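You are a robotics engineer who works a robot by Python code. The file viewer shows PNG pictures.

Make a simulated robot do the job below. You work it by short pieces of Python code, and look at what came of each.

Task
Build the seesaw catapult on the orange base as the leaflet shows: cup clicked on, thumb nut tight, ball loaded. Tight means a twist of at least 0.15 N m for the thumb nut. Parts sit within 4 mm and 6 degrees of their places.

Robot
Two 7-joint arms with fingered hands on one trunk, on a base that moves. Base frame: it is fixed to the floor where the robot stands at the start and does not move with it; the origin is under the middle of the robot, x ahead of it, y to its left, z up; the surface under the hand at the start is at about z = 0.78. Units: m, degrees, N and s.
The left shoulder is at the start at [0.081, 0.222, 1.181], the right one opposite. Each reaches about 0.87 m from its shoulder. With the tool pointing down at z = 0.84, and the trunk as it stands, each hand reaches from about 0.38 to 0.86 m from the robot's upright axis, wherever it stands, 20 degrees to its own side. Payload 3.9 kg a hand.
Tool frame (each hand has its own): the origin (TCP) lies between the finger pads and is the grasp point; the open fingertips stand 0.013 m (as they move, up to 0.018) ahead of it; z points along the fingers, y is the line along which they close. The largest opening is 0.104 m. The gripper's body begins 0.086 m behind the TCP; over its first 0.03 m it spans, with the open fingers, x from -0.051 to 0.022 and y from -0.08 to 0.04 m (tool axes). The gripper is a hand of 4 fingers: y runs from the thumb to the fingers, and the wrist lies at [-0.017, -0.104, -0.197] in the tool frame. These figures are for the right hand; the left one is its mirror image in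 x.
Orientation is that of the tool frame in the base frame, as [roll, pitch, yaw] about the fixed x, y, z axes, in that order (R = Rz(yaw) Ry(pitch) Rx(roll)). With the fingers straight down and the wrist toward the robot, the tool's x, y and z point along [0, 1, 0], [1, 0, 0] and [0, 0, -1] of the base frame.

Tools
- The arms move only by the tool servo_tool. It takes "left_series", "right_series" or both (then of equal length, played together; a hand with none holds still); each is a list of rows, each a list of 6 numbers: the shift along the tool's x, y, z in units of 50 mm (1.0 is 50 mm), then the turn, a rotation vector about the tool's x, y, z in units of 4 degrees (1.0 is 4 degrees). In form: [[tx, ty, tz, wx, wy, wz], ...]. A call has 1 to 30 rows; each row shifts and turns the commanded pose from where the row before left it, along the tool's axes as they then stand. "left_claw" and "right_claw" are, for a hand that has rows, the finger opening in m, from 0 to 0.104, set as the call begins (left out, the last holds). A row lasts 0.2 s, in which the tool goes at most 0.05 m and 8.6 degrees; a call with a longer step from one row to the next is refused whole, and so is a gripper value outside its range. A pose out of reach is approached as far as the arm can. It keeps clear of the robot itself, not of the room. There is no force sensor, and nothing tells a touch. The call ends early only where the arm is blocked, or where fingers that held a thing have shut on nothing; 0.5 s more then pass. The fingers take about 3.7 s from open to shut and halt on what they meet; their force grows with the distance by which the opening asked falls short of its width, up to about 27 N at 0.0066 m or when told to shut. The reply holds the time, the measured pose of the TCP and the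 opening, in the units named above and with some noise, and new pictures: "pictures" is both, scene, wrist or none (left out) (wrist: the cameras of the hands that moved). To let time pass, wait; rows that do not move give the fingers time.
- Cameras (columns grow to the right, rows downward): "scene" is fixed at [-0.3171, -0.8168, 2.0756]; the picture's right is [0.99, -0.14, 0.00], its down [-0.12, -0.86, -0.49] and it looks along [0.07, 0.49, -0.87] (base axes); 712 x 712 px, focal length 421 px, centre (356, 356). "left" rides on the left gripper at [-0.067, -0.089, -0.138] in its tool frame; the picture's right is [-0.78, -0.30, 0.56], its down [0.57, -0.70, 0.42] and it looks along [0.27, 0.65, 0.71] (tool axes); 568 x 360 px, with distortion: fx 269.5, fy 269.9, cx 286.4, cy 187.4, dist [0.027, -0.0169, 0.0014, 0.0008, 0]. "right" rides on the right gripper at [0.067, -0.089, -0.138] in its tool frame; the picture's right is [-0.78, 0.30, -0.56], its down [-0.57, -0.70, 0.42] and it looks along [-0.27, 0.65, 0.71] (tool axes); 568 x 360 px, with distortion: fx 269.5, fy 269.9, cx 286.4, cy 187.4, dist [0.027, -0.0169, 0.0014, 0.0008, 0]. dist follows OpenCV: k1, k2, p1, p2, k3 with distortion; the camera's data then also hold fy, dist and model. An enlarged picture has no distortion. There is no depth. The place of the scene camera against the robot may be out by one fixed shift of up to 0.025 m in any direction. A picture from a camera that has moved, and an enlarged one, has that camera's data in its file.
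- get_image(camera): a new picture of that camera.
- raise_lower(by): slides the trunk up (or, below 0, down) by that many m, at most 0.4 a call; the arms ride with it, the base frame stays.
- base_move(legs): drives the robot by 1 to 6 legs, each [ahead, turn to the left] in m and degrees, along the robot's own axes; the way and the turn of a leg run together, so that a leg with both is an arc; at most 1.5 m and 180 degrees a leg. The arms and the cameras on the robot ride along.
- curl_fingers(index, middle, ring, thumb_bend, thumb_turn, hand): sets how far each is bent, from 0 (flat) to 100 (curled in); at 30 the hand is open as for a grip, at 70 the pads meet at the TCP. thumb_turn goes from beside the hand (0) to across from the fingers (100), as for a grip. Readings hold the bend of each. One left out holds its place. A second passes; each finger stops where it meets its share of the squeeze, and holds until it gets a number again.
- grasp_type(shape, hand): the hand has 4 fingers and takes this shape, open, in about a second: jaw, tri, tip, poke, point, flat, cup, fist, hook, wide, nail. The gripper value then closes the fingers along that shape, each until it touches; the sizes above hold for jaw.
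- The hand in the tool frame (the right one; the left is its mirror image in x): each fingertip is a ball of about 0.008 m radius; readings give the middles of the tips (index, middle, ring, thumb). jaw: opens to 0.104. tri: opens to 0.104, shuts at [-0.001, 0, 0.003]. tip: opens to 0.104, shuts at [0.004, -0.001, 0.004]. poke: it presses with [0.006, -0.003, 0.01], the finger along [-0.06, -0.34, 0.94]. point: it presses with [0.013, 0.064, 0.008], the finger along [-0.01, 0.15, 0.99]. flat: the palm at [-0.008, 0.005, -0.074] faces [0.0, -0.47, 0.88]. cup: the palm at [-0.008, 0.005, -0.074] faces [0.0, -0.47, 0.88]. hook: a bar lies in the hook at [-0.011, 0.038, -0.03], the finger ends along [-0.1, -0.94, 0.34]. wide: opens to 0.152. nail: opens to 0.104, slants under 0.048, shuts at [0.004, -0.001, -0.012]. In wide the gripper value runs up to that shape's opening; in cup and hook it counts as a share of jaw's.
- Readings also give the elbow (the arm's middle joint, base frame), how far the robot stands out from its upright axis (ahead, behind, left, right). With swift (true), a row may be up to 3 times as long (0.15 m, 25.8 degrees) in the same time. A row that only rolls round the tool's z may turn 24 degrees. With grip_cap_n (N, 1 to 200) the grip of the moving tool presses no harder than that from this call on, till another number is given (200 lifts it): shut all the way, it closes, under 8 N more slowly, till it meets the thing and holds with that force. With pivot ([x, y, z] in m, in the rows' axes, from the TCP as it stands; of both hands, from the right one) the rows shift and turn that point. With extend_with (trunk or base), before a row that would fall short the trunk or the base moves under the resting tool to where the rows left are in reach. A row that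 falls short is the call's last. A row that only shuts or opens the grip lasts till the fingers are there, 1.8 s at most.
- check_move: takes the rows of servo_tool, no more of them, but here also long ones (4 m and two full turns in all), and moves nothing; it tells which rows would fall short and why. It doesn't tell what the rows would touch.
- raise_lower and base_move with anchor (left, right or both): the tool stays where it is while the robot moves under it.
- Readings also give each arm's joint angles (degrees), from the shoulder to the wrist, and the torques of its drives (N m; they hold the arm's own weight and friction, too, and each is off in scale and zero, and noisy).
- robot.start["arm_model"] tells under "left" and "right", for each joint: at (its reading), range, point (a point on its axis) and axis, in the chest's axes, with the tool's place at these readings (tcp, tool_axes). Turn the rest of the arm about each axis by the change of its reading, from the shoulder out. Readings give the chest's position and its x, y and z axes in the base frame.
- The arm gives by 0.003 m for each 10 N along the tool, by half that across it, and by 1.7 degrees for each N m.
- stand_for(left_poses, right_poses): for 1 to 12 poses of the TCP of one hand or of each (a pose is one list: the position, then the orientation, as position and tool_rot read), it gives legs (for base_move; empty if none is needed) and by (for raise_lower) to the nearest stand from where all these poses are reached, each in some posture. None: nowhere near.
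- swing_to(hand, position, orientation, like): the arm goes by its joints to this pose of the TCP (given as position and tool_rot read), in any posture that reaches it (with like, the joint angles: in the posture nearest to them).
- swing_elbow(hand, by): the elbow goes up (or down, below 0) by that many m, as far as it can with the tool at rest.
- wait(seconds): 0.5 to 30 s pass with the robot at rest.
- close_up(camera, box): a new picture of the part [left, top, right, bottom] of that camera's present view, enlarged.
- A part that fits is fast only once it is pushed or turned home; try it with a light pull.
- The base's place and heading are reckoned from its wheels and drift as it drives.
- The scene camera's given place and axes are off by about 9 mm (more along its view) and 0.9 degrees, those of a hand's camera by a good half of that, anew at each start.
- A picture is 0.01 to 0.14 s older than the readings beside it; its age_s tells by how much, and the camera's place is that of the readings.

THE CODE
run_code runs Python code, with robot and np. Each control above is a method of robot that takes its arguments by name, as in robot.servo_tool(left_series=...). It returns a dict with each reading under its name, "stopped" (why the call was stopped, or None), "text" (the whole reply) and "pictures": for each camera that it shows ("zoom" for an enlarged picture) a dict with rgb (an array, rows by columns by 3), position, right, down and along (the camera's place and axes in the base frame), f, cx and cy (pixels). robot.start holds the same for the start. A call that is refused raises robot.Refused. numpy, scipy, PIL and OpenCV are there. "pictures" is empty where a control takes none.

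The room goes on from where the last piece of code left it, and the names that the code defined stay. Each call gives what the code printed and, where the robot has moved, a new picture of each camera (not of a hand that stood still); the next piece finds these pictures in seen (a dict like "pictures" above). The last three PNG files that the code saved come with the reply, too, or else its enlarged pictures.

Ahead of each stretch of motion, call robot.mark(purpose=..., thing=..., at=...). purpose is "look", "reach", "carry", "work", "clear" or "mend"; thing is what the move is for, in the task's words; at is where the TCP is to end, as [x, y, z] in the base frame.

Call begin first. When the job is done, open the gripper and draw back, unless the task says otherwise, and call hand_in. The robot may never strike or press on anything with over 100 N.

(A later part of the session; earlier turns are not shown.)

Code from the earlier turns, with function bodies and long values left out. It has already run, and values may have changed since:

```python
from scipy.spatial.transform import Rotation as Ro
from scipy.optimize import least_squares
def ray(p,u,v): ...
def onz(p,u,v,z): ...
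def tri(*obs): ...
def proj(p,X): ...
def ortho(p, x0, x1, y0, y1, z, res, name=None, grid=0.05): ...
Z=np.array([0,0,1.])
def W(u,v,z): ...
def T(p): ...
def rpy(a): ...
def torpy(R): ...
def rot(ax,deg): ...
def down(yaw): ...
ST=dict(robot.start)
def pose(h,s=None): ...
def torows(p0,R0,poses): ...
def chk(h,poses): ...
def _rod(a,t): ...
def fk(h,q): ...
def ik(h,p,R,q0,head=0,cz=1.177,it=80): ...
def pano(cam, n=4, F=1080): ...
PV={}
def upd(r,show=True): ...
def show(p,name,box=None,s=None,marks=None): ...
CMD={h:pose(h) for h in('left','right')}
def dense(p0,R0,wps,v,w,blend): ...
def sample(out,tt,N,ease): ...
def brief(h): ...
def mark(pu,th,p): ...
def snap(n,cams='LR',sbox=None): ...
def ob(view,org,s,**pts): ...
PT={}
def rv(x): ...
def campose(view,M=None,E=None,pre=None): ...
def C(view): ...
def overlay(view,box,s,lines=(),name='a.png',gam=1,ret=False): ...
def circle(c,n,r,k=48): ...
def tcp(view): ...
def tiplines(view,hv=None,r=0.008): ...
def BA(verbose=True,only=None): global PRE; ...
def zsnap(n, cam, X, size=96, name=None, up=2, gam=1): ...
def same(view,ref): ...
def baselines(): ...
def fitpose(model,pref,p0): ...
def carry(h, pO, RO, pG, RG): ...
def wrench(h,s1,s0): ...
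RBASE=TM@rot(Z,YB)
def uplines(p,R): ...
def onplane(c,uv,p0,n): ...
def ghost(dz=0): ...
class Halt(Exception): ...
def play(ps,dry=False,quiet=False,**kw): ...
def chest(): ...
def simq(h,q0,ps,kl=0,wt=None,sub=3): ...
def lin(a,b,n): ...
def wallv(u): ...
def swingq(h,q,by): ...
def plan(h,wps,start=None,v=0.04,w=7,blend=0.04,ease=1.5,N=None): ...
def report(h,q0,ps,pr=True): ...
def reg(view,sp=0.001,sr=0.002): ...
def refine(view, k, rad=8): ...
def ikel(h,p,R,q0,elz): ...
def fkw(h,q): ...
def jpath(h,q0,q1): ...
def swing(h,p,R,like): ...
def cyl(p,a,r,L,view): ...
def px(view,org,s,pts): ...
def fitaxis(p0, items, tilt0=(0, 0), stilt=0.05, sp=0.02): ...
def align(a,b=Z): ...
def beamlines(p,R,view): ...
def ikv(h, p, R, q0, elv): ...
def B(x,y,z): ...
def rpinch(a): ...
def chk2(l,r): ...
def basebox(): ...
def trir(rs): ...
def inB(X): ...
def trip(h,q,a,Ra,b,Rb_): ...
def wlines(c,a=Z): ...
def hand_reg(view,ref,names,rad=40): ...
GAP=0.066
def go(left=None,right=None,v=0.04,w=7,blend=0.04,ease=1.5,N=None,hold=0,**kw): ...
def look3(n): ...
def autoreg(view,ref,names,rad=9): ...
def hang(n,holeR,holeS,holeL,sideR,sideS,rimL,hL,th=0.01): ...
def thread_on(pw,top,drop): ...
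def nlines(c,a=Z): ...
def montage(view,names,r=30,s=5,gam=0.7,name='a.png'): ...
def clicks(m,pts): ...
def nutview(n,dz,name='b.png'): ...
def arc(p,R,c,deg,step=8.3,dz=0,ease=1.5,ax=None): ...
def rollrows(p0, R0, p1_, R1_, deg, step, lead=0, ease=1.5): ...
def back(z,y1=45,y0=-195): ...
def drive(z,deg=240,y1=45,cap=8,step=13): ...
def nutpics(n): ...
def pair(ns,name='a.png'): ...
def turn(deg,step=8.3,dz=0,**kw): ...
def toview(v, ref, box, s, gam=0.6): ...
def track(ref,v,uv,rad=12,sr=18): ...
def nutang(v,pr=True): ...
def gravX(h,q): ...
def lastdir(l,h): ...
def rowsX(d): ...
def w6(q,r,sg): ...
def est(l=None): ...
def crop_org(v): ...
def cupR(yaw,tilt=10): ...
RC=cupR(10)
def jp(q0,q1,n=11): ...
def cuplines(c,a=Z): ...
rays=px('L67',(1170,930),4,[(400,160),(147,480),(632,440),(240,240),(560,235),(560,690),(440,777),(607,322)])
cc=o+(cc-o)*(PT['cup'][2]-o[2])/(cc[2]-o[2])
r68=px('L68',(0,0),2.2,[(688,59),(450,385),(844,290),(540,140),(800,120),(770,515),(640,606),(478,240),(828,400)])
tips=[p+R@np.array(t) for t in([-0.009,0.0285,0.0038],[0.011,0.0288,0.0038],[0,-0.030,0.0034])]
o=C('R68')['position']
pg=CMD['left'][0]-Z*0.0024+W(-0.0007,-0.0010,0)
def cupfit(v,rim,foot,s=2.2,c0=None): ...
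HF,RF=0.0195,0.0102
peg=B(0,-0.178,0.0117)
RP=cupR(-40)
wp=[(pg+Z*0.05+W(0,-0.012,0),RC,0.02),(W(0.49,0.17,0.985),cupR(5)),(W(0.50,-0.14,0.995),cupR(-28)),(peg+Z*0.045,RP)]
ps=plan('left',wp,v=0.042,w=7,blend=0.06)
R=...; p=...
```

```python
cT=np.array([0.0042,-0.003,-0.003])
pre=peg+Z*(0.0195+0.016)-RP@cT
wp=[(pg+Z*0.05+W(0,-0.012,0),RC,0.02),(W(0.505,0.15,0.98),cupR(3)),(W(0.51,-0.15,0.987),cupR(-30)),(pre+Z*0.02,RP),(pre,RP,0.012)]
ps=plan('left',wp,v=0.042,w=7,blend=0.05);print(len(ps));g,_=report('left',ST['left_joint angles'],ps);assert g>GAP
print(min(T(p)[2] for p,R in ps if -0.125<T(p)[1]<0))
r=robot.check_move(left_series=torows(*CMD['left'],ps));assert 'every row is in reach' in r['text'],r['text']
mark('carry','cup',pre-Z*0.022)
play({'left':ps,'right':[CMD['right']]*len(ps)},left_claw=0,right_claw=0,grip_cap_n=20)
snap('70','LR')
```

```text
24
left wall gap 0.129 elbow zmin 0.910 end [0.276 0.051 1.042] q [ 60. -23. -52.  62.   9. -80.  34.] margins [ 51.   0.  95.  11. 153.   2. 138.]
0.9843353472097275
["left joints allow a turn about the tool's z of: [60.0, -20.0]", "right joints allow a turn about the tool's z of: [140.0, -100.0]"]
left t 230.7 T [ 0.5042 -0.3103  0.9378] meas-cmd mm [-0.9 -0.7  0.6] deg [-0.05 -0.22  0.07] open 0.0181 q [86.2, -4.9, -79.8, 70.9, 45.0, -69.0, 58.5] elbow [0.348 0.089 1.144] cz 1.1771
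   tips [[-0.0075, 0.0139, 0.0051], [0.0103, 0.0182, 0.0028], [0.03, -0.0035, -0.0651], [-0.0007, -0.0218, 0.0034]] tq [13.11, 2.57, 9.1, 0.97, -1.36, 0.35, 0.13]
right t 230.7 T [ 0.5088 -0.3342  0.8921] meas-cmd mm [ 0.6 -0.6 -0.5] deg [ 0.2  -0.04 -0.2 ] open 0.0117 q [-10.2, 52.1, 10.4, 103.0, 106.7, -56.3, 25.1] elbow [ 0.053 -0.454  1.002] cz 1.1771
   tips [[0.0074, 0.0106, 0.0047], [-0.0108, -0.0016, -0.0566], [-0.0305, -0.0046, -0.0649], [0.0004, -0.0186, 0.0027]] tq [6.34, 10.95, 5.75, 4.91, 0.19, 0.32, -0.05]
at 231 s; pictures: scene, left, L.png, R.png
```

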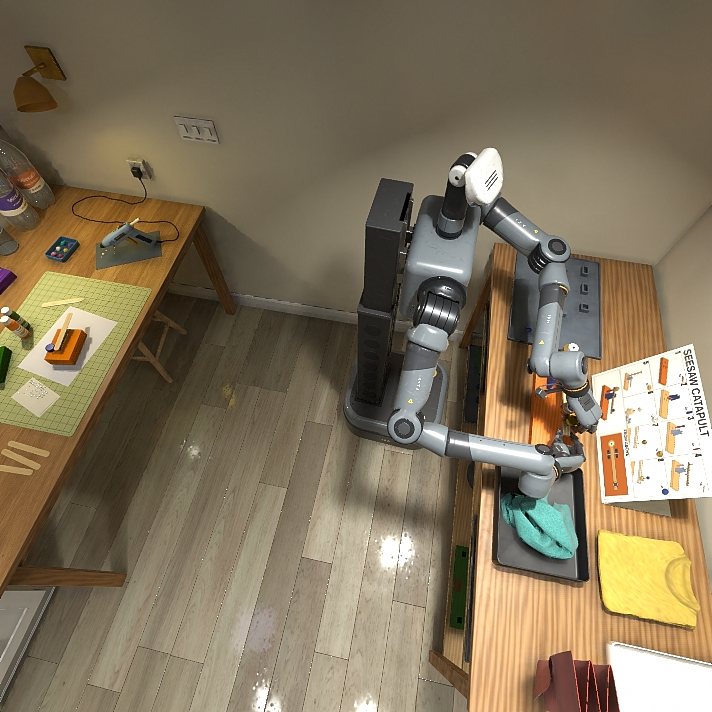

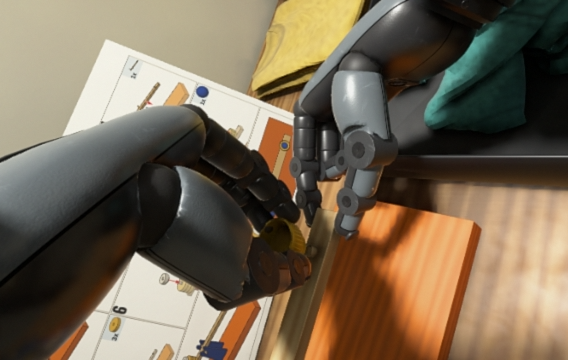

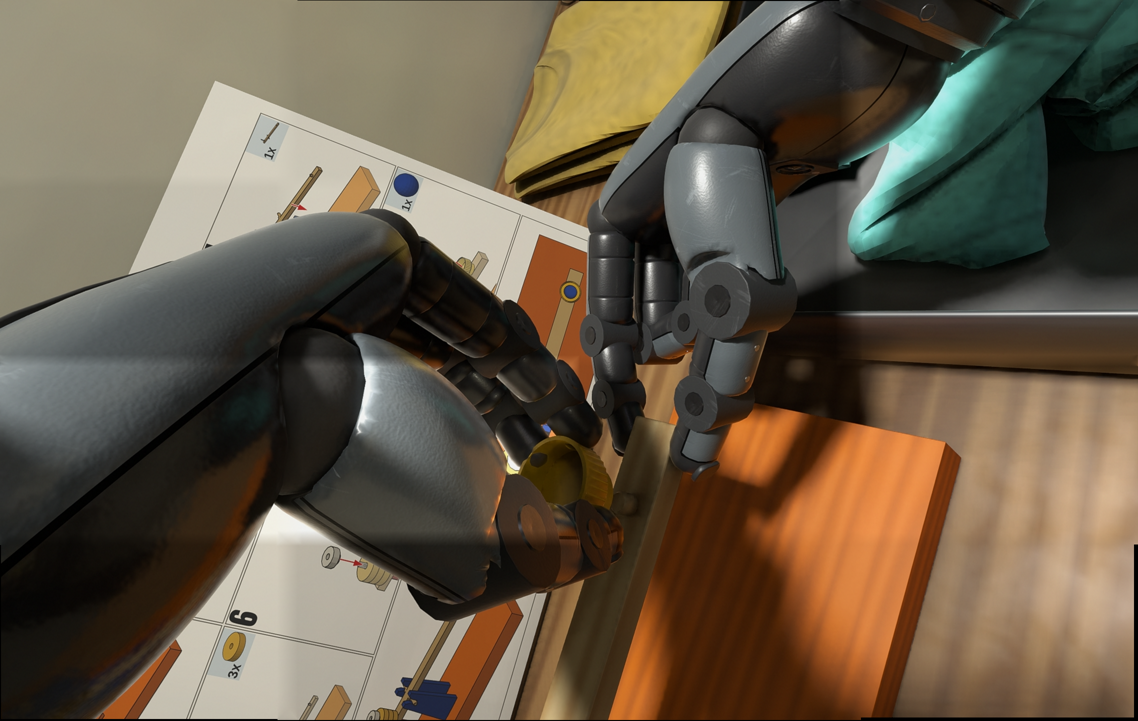

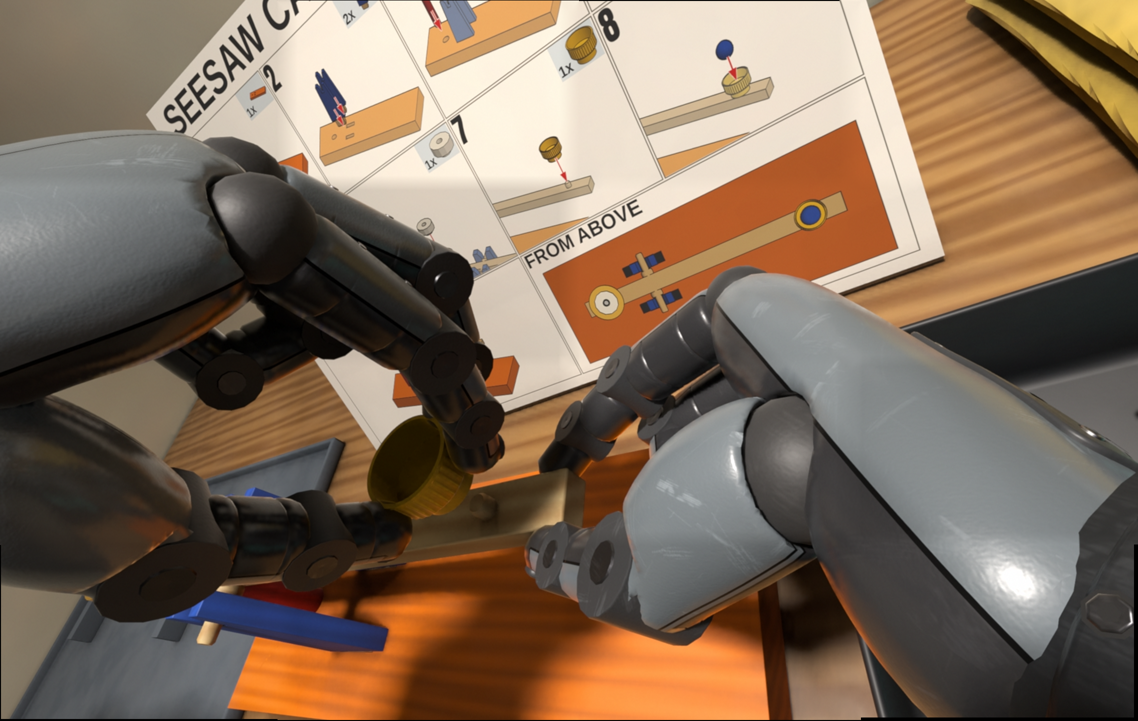

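```python
def z2(n,X,size=110,gam=0.5):
    zsnap('L'+n,'left',X,size);zsnap('R'+n,'right',X,size)
    overlay('L'+n,[0,0,568,356],2.4,[],'a.png',gam);overlay('R'+n,[0,0,568,356],2.4,[],'b.png',gam)
z2('70z',peg+Z*0.012+W(0,-0.005,0))
overlay('R67',[880,880,1220,1120],4,[],'c.png',0.8)
```

```text
at 231 s; pictures: a.png, b.png, c.png
```

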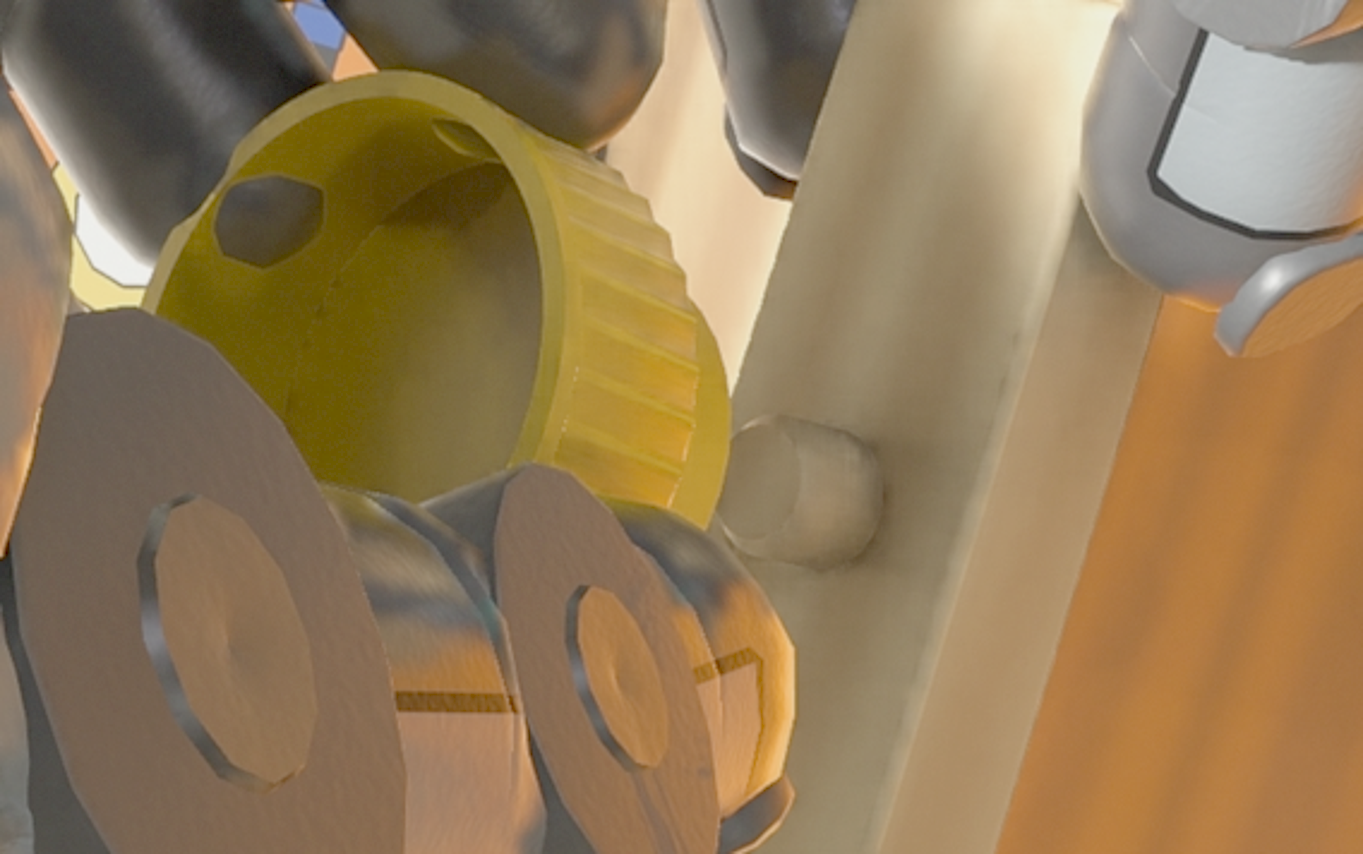

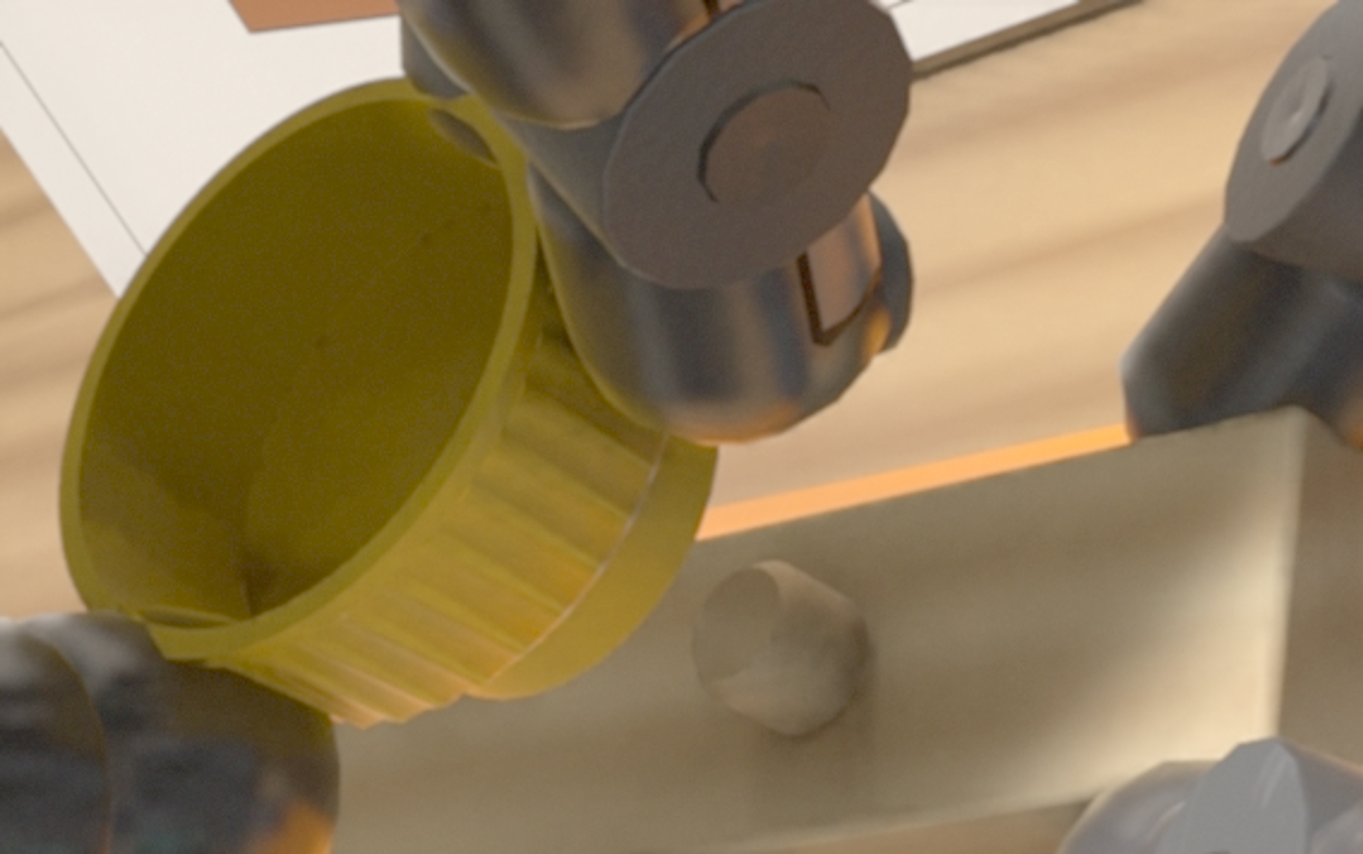

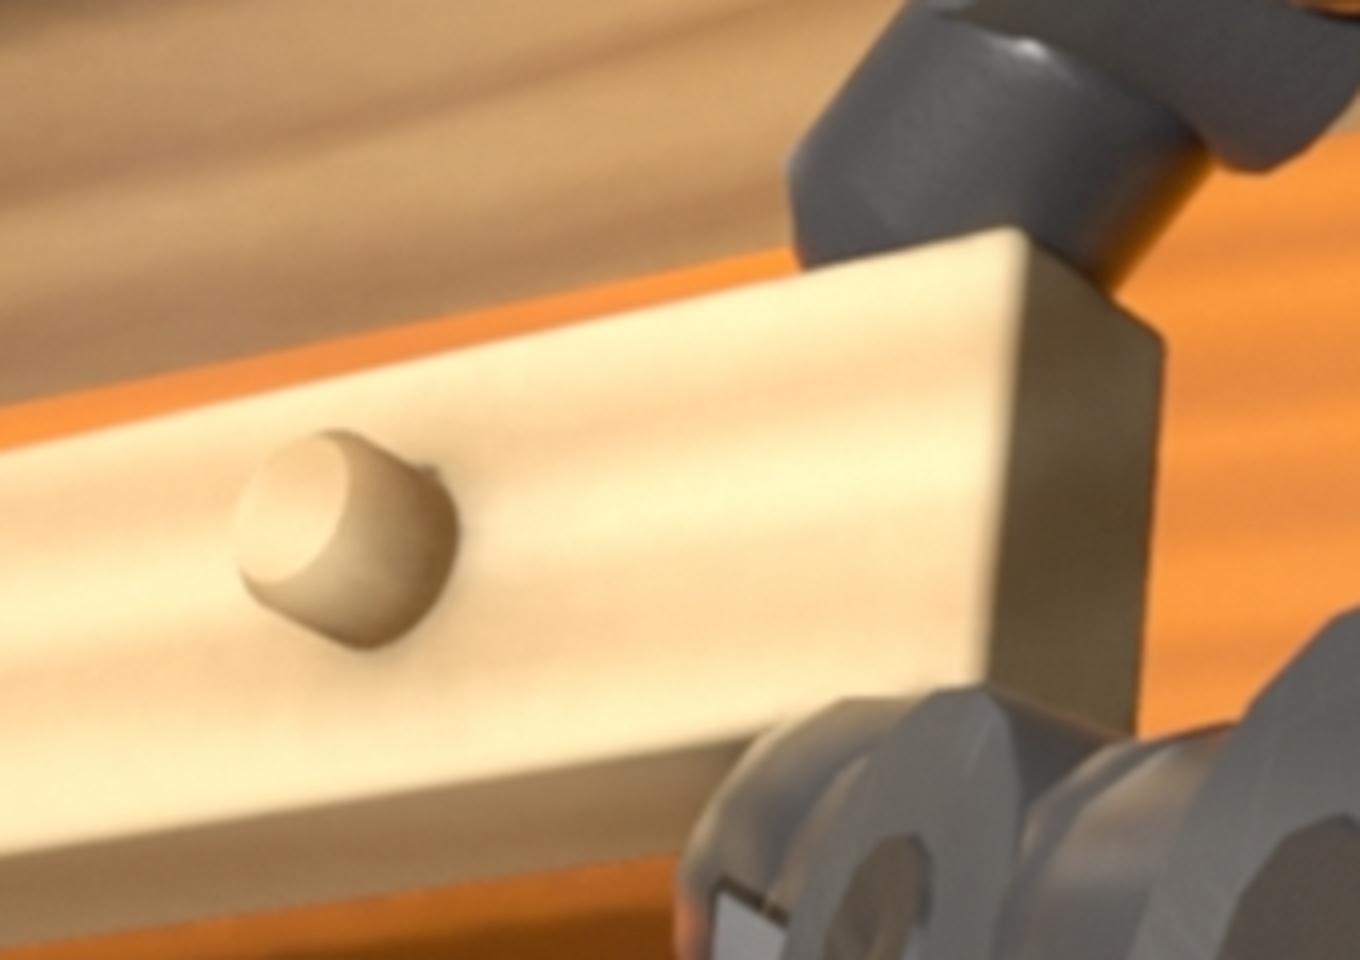

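```python
def rimres(o,d,c,a,rad):
    X=o+d*((c-o)@a)/(d@a);e=X-c;t=np.cross(a,e);t/=np.linalg.norm(t);n=np.cross(t,d);n/=np.linalg.norm(n)
    return (np.linalg.norm(e)-rad)*abs(n@e)/np.linalg.norm(e)
def jointfit(n,O,s=2.4,geo=(0.01505,0.0195,0.0102,0.0062,0.0038),sgeo=(1e-4,5e-4,4e-4,5e-4,3e-4)):
    R_={(c,k):px(c+n,(0,0),s,v) for (c,k),v in O.items()}
    def un(x):
        a=np.r_[x[3:5],1];return x[:3],a/np.linalg.norm(a),x[5:8],x[8:11],x[11:16]
    def res(x):
        c,a,pg_,dl,(r,hf,rf,hp,rp)=un(x);out=[]
        for (cam,k),rays in R_.items():
            for o,d in rays:
                o=o+dl if cam=='L' else o
                if k=='rim': out.append(rimres(o,d,c,a,r))
                elif k=='foot': out.append(rimres(o,d,c-a*hf,a,rf))
                elif k=='ptop': out+=list(np.cross(pg_-o,d))
                elif k=='pbase': out.append(rimres(o,d,pg_-Z*hp,Z,rp))
                elif k in('far','nearb'):
                    q=pg_-Z*hp+RBASE@({'far':[0.0099,0,-0.0001],'nearb':[-0.0099,0,-0.0109]}[k]);nn=np.cross(RBASE[:,1],d);out.append(0.5*(q-o)@nn/np.linalg.norm(nn))
                elif k=='corner': out+=list(0.5*np.cross(pg_-Z*hp+RBASE@[0.0099,-0.0319,0]-o,d))
        return np.r_[np.array(out)/1e-4,dl/0.001,(x[11:16]-geo)/sgeo,(pg_-peg)/0.02]
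    s_=least_squares(res,np.r_[pose('left')[0],0,0,peg,0,0,0,geo],x_scale=1e-3,loss='soft_l1',f_scale=2)
    c,a,pg_,dl,g=un(s_.x);foot=c-a*g[1]
    print('rim',T(c),'tilt',np.degrees(T(a)[:2]).round(2),'peg',T(pg_),'dl',(T(dl)*1000).round(2),'geo',(g*1000).round(2),'foot-peg mm',(T(foot-pg_)*1000).round(2));print((s_.fun*0.1).round(2))
    return c,a,pg_,foot,g
O={('L','rim'):[(395,70),(300,93),(232,155),(142,305),(490,103),(556,195),(567,300),(545,425)],
   ('L','foot'):[(730,400),(714,335),(722,480),(708,523)],
   ('L','ptop'):[(760,479)],('L','pbase'):[(885,490),(868,447),(860,552),(820,571)],
   ('L','far'):[(853,10),(738,385)],('L','nearb'):[(1160,305),(997,845)],
   ('R','rim'):[(390,78),(290,116),(200,190),(115,305),(60,500),(80,592),(190,660),(330,598),(455,455),(530,275)],
   ('R','foot'):[(717,455),(700,530),(655,605),(580,675),(510,700)],
   ('R','ptop'):[(737,622)],('R','pbase'):[(871,650),(852,700),(800,737),(857,607)],
   ('R','far'):[(710,540),(1120,446)],('R','corner'):[(1301,406)]}
c_,a_,pegm,foot,GEO=jointfit('70z',O)
```

```text
rim [ 0.5065 -0.3055  0.9404] tilt [-1.72 -3.75] peg [ 0.5056 -0.3048  0.9075] dl [-0.05  0.22  0.94] geo [14.99 19.54 10.3   6.51  3.94] foot-peg mm [ 1.5   0.57 13.45]
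[-0.06  0.14 -0.16  0.04  0.01  0.27  0.04 -0.04 -0.05 -0.1  -0.04  0.03 -0.08  0.08 -0.08 -0.   -0.09 -0.11  0.12  0.13 -0.18  0.07 -0.23  0.01
 -0.01  0.    0.07 -0.06 -0.15  0.09 -0.09 -0.23  0.01 -0.01  0.07 -0.03  0.04  0.11 -0.   -0.09 -0.07  0.03  0.03  0.07 -0.03 -0.29  0.05  0.03
 -0.12 -0.03  0.    0.02  0.09 -0.06  0.01  0.02  0.06  0.05  0.   -0.    0.01]
at 231 s; pictures: none, as the robot has not moved
```

```python
def movecup(foot,a,target,an=Z):
    Q=Ro.align_vectors([an],[a])[0].as_matrix();p,R=CMD['left'];return target+Q@(p-foot),Q@R
pc,Rc=movecup(foot,a_,pegm)   # foot level with the peg's top
mark('carry','cup',pc)
go(left=[(pc+Z*0.005,Rc,0.005),(pc+Z*0.0003,Rc,0.0025)],blend=0.002,ease=1);brief('right')
s71=dict(ST)
z2('71z',peg+Z*0.006+W(0,-0.008,0))
```

```text
["left joints allow a turn about the tool's z of: [60.0, -30.0]"]
left t 232.0 T [ 0.503  -0.3094  0.9239] meas-cmd mm [-1.1 -0.4 -0.5] deg [-0.08 -0.06  0.04] open 0.0181 q [89.1, -1.5, -85.4, 73.8, 49.1, -61.8, 64.6] elbow [0.351 0.1   1.158] cz 1.177
   tips [[-0.0075, 0.0139, 0.0051], [0.0103, 0.0182, 0.0028], [0.03, -0.0035, -0.0651], [-0.0007, -0.0218, 0.0034]] tq [13.81, 3.81, 9.13, 0.63, -1.25, 0.24, 0.13]
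right t 232.0 T [ 0.5088 -0.3341  0.892 ] meas-cmd mm [ 0.5 -0.5 -0.6] deg [ 0.09 -0.02 -0.19] open 0.0117 q [-10.2, 52.1, 10.5, 103.0, 106.7, -56.3, 25.1] elbow [ 0.053 -0.454  1.002] cz 1.177
   tips [[0.0074, 0.0106, 0.0047], [-0.0108, -0.0016, -0.0566], [-0.0305, -0.0046, -0.0649], [0.0004, -0.0186, 0.0027]] tq [6.8, 11.16, 6.27, 4.61, 0.24, 0.29, -0.05]
at 232 s; pictures: scene, left, a.png, b.png
```

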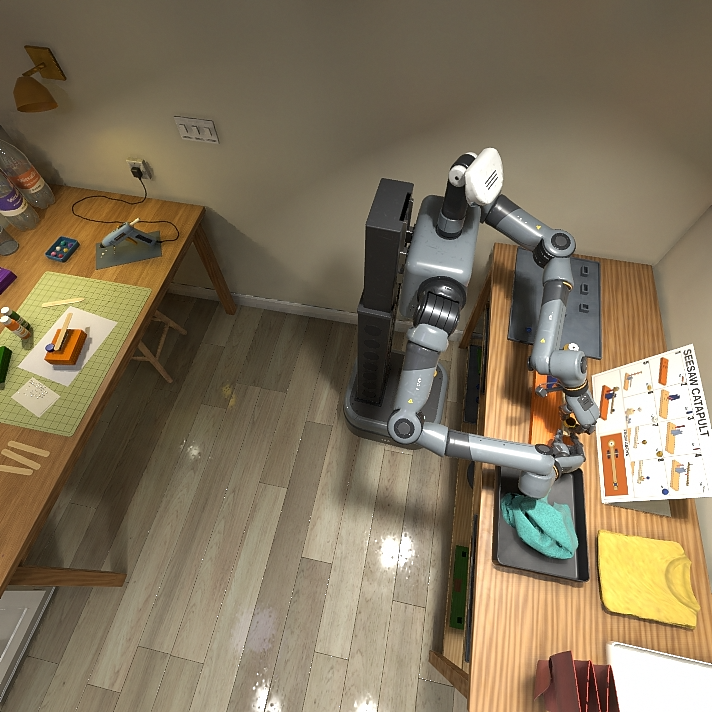

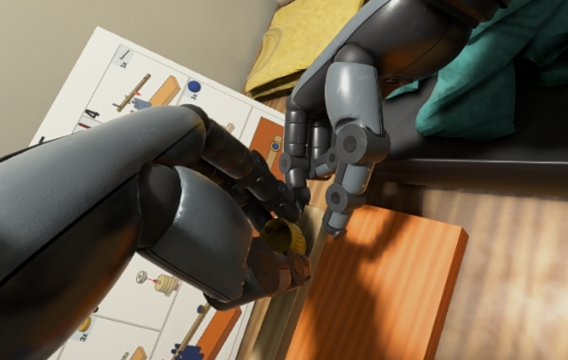

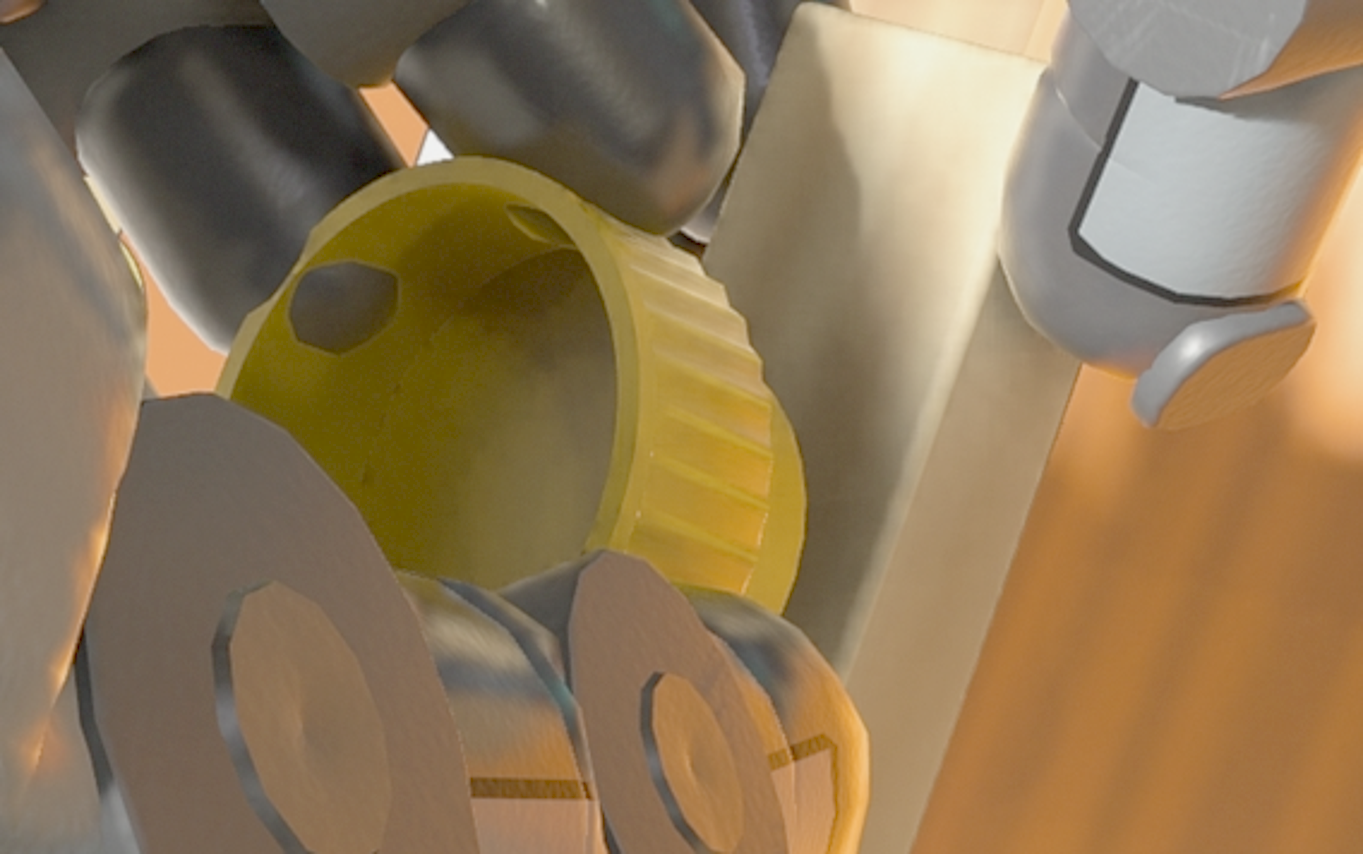

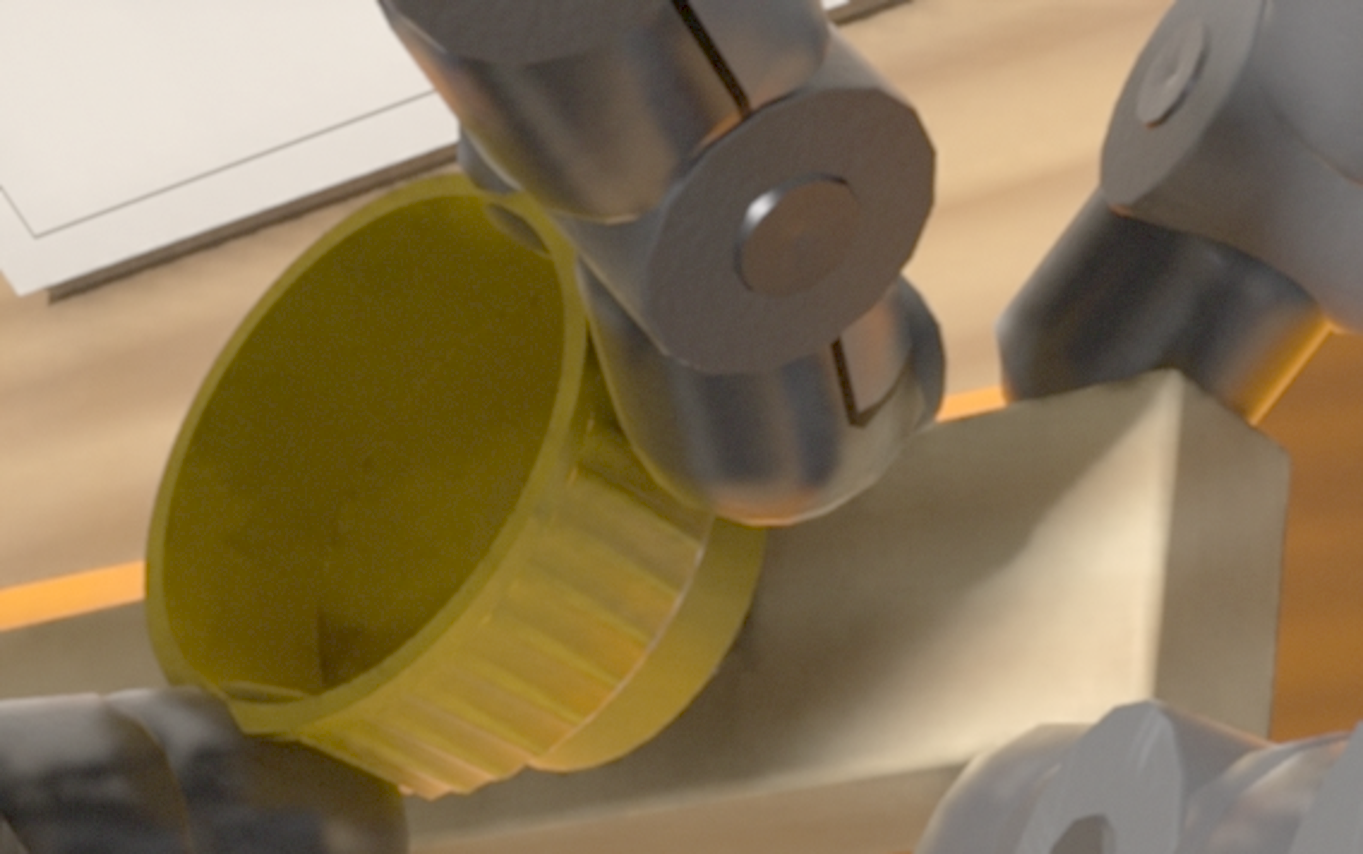

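```python
sh=lambda pts,d:[(u+d[0],v+d[1]) for u,v in pts]
O={('L','rim'):sh([(395,70),(300,93),(232,155),(142,305),(490,103),(556,195),(567,300),(545,425)],(74.5,86)),
   ('L','foot'):sh([(730,400),(714,335),(722,480),(708,523)],(74.5,86)),
   ('L','far'):[(785,40),(705,255)],('L','nearb'):[(1080,372),(918,845)],('L','corner'):[(800,2)],
   ('R','rim'):[(450,175),(350,215),(270,288),(190,412),(145,580),(168,678),(258,734),(395,672),(505,545),(582,350)],
   ('R','foot'):[(765,535),(752,600),(710,680),(640,745),(565,772)],
   ('R','far'):[(945,421),(20,627)],('R','corner'):[(1175,368)]}
a,b=PV['R70z'],PV['R71z']
mp=lambda pts:[(((u+.5)/2.4-a['cx'])/a['f']*b['f']*2.4+b['cx']*2.4-.5,((v+.5)/2.4-a['cy'])/a['f']*b['f']*2.4+b['cy']*2.4-.5) for u,v in pts]
print(mp([(1301,406)]))
O['R','ptop']=mp([(737,622)]);O['R','pbase']=mp([(871,650),(852,700),(800,737),(857,607)])
c_,a_,pegm2,foot2,_=jointfit('71z',O,geo=GEO,sgeo=[5e-5]*5)
```

```text
[(1176.709582408137, 369.34987178568866)]
rim [ 0.5055 -0.3056  0.9274] tilt [0.09 0.06] peg [ 0.5056 -0.3046  0.9072] dl [ 0.62 -0.82  0.01] geo [14.98 19.55 10.3   6.52  3.96] foot-peg mm [-0.12 -1.01  0.59]
[-0.06  0.12 -0.16  0.07  0.03  0.3   0.07 -0.03 -0.06 -0.14 -0.03  0.06  0.13  0.03  0.03 -0.3  -0.02 -0.09  0.03 -0.04  0.06  0.02 -0.05 -0.02
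 -0.12  0.07 -0.17 -0.24  0.01 -0.03  0.06  0.09 -0.01  0.09  0.01 -0.68  0.05 -0.17 -0.04 -0.02 -0.08 -0.08  0.04  0.03  0.06 -0.04  0.02 -0.1
  0.   -0.02  0.01  0.    0.02  0.04  0.   -0.    0.01]
at 232 s; pictures: none, as the robot has not moved
```

```python
pc,Rc=CMD['left'];pc=pc+W(0.0001,0.0009,-0.0006)
mark('work','cup',pc-Z*0.005)
play({'left':[(pc,Rc)]+[(pc-Z*d,Rc) for d in(0.001,0.0024,0.0038,0.005)]});brief('right')
print(wrench('left',ST,s71),wrench('right',ST,s71))
XZ=peg+Z*0.006+W(0,-0.008,0)
z2('72z',XZ)
FE={'cup':(165/2.4,590/2.4),'cuptop':(400/2.4,195/2.4),'foot':(545/2.4,765/2.4),'corner':(1175/2.4,372/2.4),'corner2':(1283/2.4,455/2.4),'leaf':(45/2.4,285/2.4)}
def trk(v): print({k:track('R71z',v,uv,14,70) for k,uv in FE.items()})
trk('R72z')
```

```text
["left joints allow a turn about the tool's z of: [60.0, -30.0]"]
left t 233.4 T [ 0.5042 -0.308   0.9187] meas-cmd mm [ 0.   0.1 -0.1] deg [-0.08 -0.06  0.04] open 0.0188 q [88.5, -1.6, -85.8, 73.7, 48.6, -61.4, 64.8] elbow [0.355 0.103 1.154] cz 1.1769
   tips [[-0.0075, 0.0139, 0.0051], [0.0103, 0.0182, 0.0028], [0.03, -0.0035, -0.0651], [-0.0007, -0.0218, 0.0034]] tq [14.19, 4.14, 8.48, -0.39, -1.07, 0.07, 0.03]
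right t 233.4 T [ 0.5088 -0.3339  0.892 ] meas-cmd mm [ 0.6 -0.4 -0.6] deg [ 0.09 -0.02 -0.19] open 0.0117 q [-10.2, 52.1, 10.4, 103.1, 106.6, -56.2, 25.2] elbow [ 0.053 -0.454  1.002] cz 1.1769
   tips [[0.0074, 0.0106, 0.0047], [-0.0108, -0.0016, -0.0566], [-0.0305, -0.0046, -0.0649], [0.0004, -0.0186, 0.0027]] tq [6.38, 11.33, 6.32, 4.75, 0.36, 0.23, -0.03]
(array([ 1.1,  0.3, -1.6]), array([ 0.38,  0.33, -0.65, -1.02,  0.18, -0.17, -0.1 ])) (array([-0.7,  0. ,  0.6]), array([-0.42,  0.17,  0.05,  0.14,  0.12, -0.06,  0.02]))
{'cup': (array([31.4, -7. ]), 0.98), 'cuptop': (array([51.4, 22. ]), 0.81), 'foot': (array([24.8, 14.4]), 0.9), 'corner': (array([ 1.4, -0.2]), 0.99), 'corner2': (array([ 0.2, -0.8]), 0.99), 'leaf': (array([0. , 0.4]), 1.0)}
at 233 s; pictures: scene, left, a.png, b.png
```

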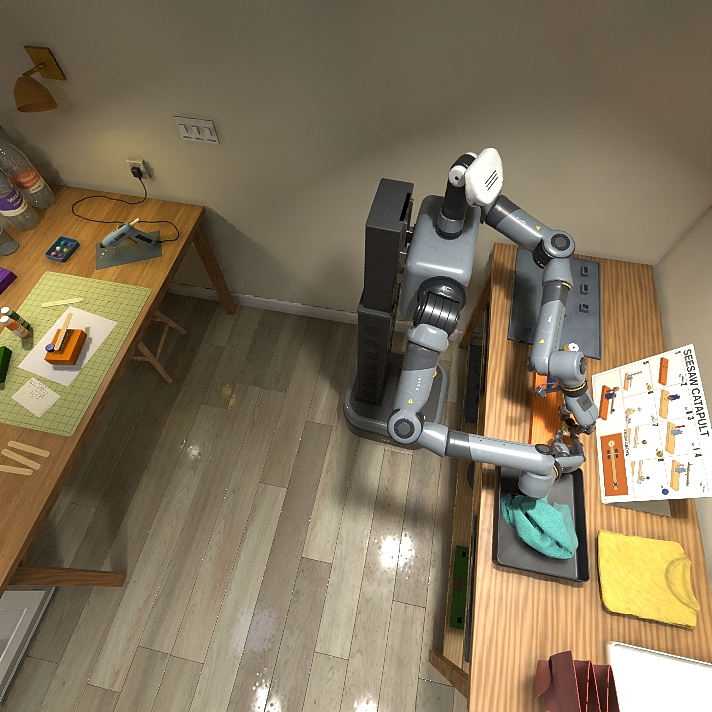

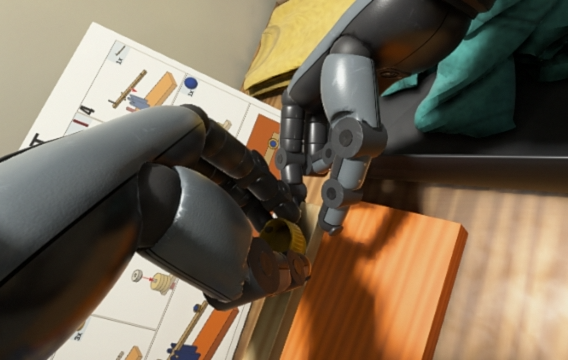

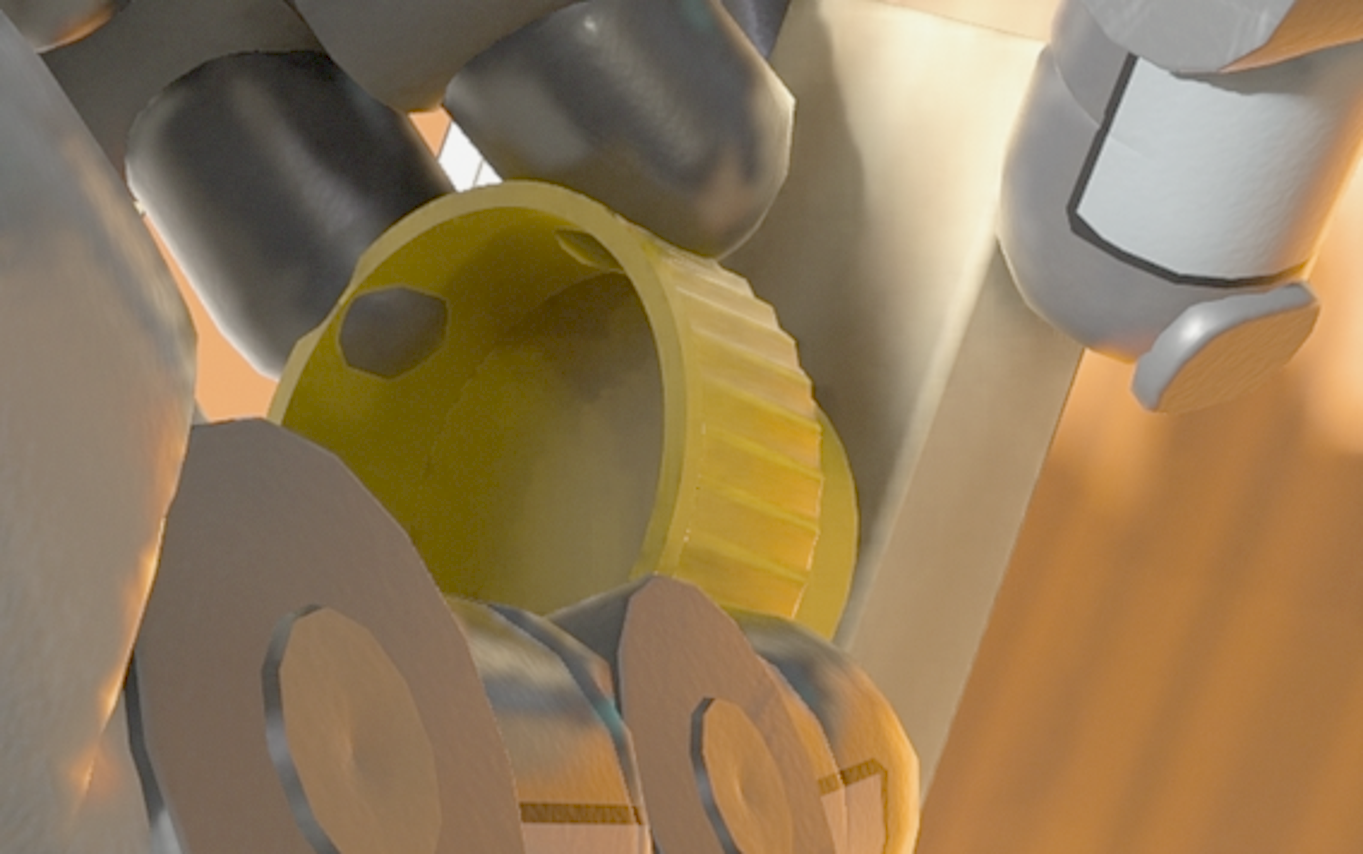

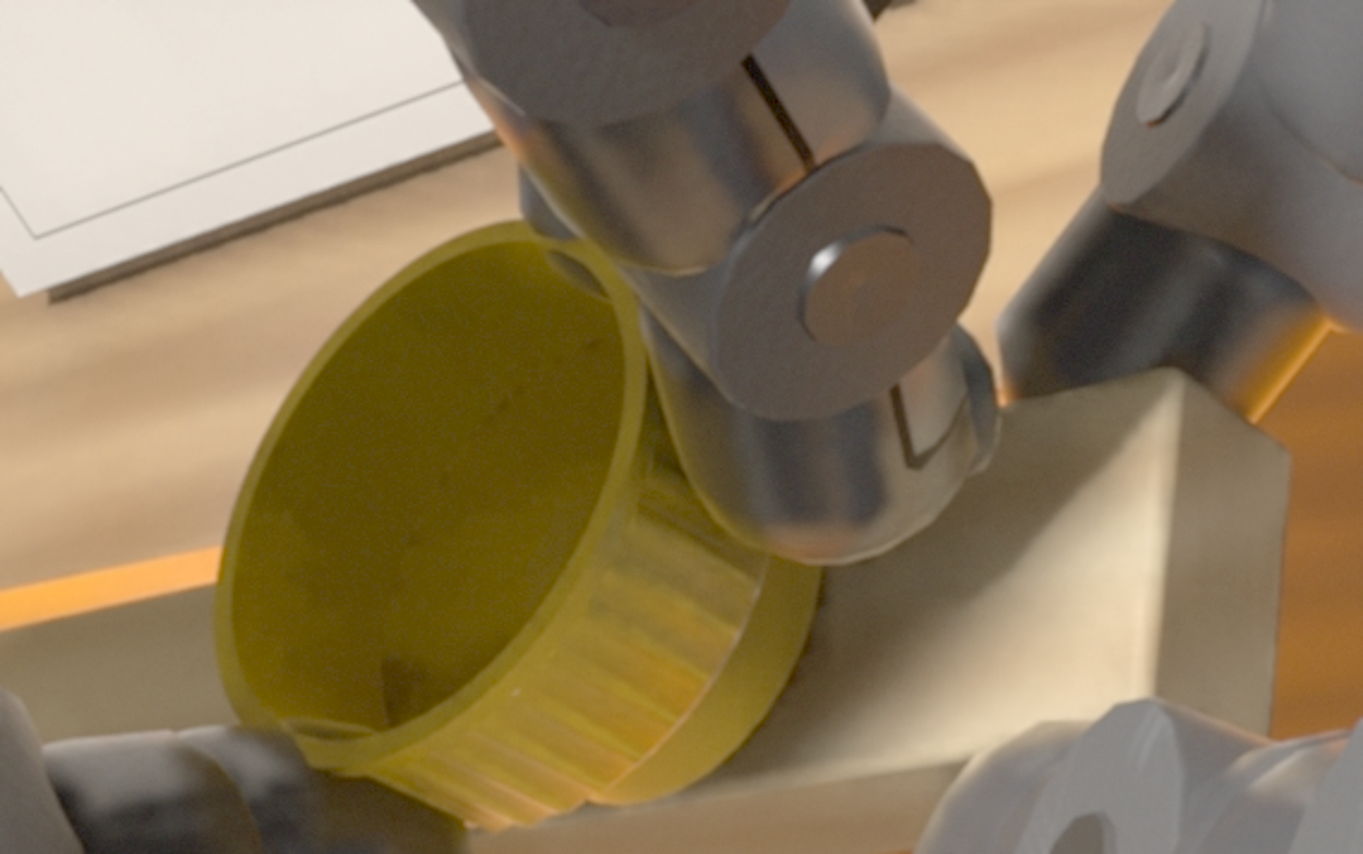

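```python
FE={'rimlow':(262/2.4,725/2.4),'foot':(545/2.4,765/2.4),'corner':(1175/2.4,372/2.4),'corner2':(1283/2.4,455/2.4),'leaf':(45/2.4,285/2.4)}
def press(d0,d1,n,N=None):
    N=N or max(2,int(np.ceil(abs(d1-d0)/0.002)))
    mark('work','cup',pc-Z*d1)
    play({'left':[(pc-Z*d,Rc) for d in np.linspace(d0,d1,N+1)[1:]]});brief('right')
    print(wrench('left',ST,s71),wrench('right',ST,s71));z2(n,XZ);trk('R'+n)
press(0.005,0.013,'73z')
```

```text
["left joints allow a turn about the tool's z of: [60.0, -20.0]"]
left t 234.6 T [ 0.5048 -0.3101  0.9146] meas-cmd mm [ 0.6 -2.   3.8] deg [-0.29 -0.01  0.03] open 0.0193 q [91.3, -1.4, -89.1, 73.6, 51.1, -58.8, 67.2] elbow [0.357 0.099 1.167] cz 1.1754
   tips [[-0.009, 0.0136, 0.0039], [0.0103, 0.0182, 0.0028], [0.03, -0.0035, -0.0651], [0.0, -0.0209, 0.0028]] tq [11.6, 5.11, 5.95, -0.82, -0.27, -0.41, -0.01]
right t 234.6 T [ 0.5082 -0.3339  0.8915] meas-cmd mm [ 0.  -0.3 -1.1] deg [ 0.14  0.05 -0.11] open 0.0113 q [-10.3, 52.1, 10.4, 103.1, 106.5, -56.2, 25.3] elbow [ 0.054 -0.455  1.002] cz 1.1754
   tips [[0.0074, 0.0106, 0.0047], [-0.0108, -0.0016, -0.0566], [-0.0305, -0.0046, -0.0649], [-0.0018, -0.0179, 0.0027]] tq [8.08, 12.54, 7.67, 6.49, 1.2, 0.48, 0.19]
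(array([ 2.4,  1.2, -8.2]), array([-2.21,  1.3 , -3.18, -1.45,  0.98, -0.65, -0.14])) (array([-1.5,  0.7,  5.9]), array([1.28, 1.38, 1.4 , 1.88, 0.96, 0.19, 0.24]))
{'rimlow': (array([43.6, 18.4]), 0.93), 'foot': (array([39.2, 16. ]), 0.91), 'corner': (array([ 4. , 18.2]), 0.9), 'corner2': (array([ 4.4, -1.8]), 0.97), 'leaf': (array([-4.6, -1.2]), 1.0)}
at 235 s; pictures: scene, left, a.png, b.png
```

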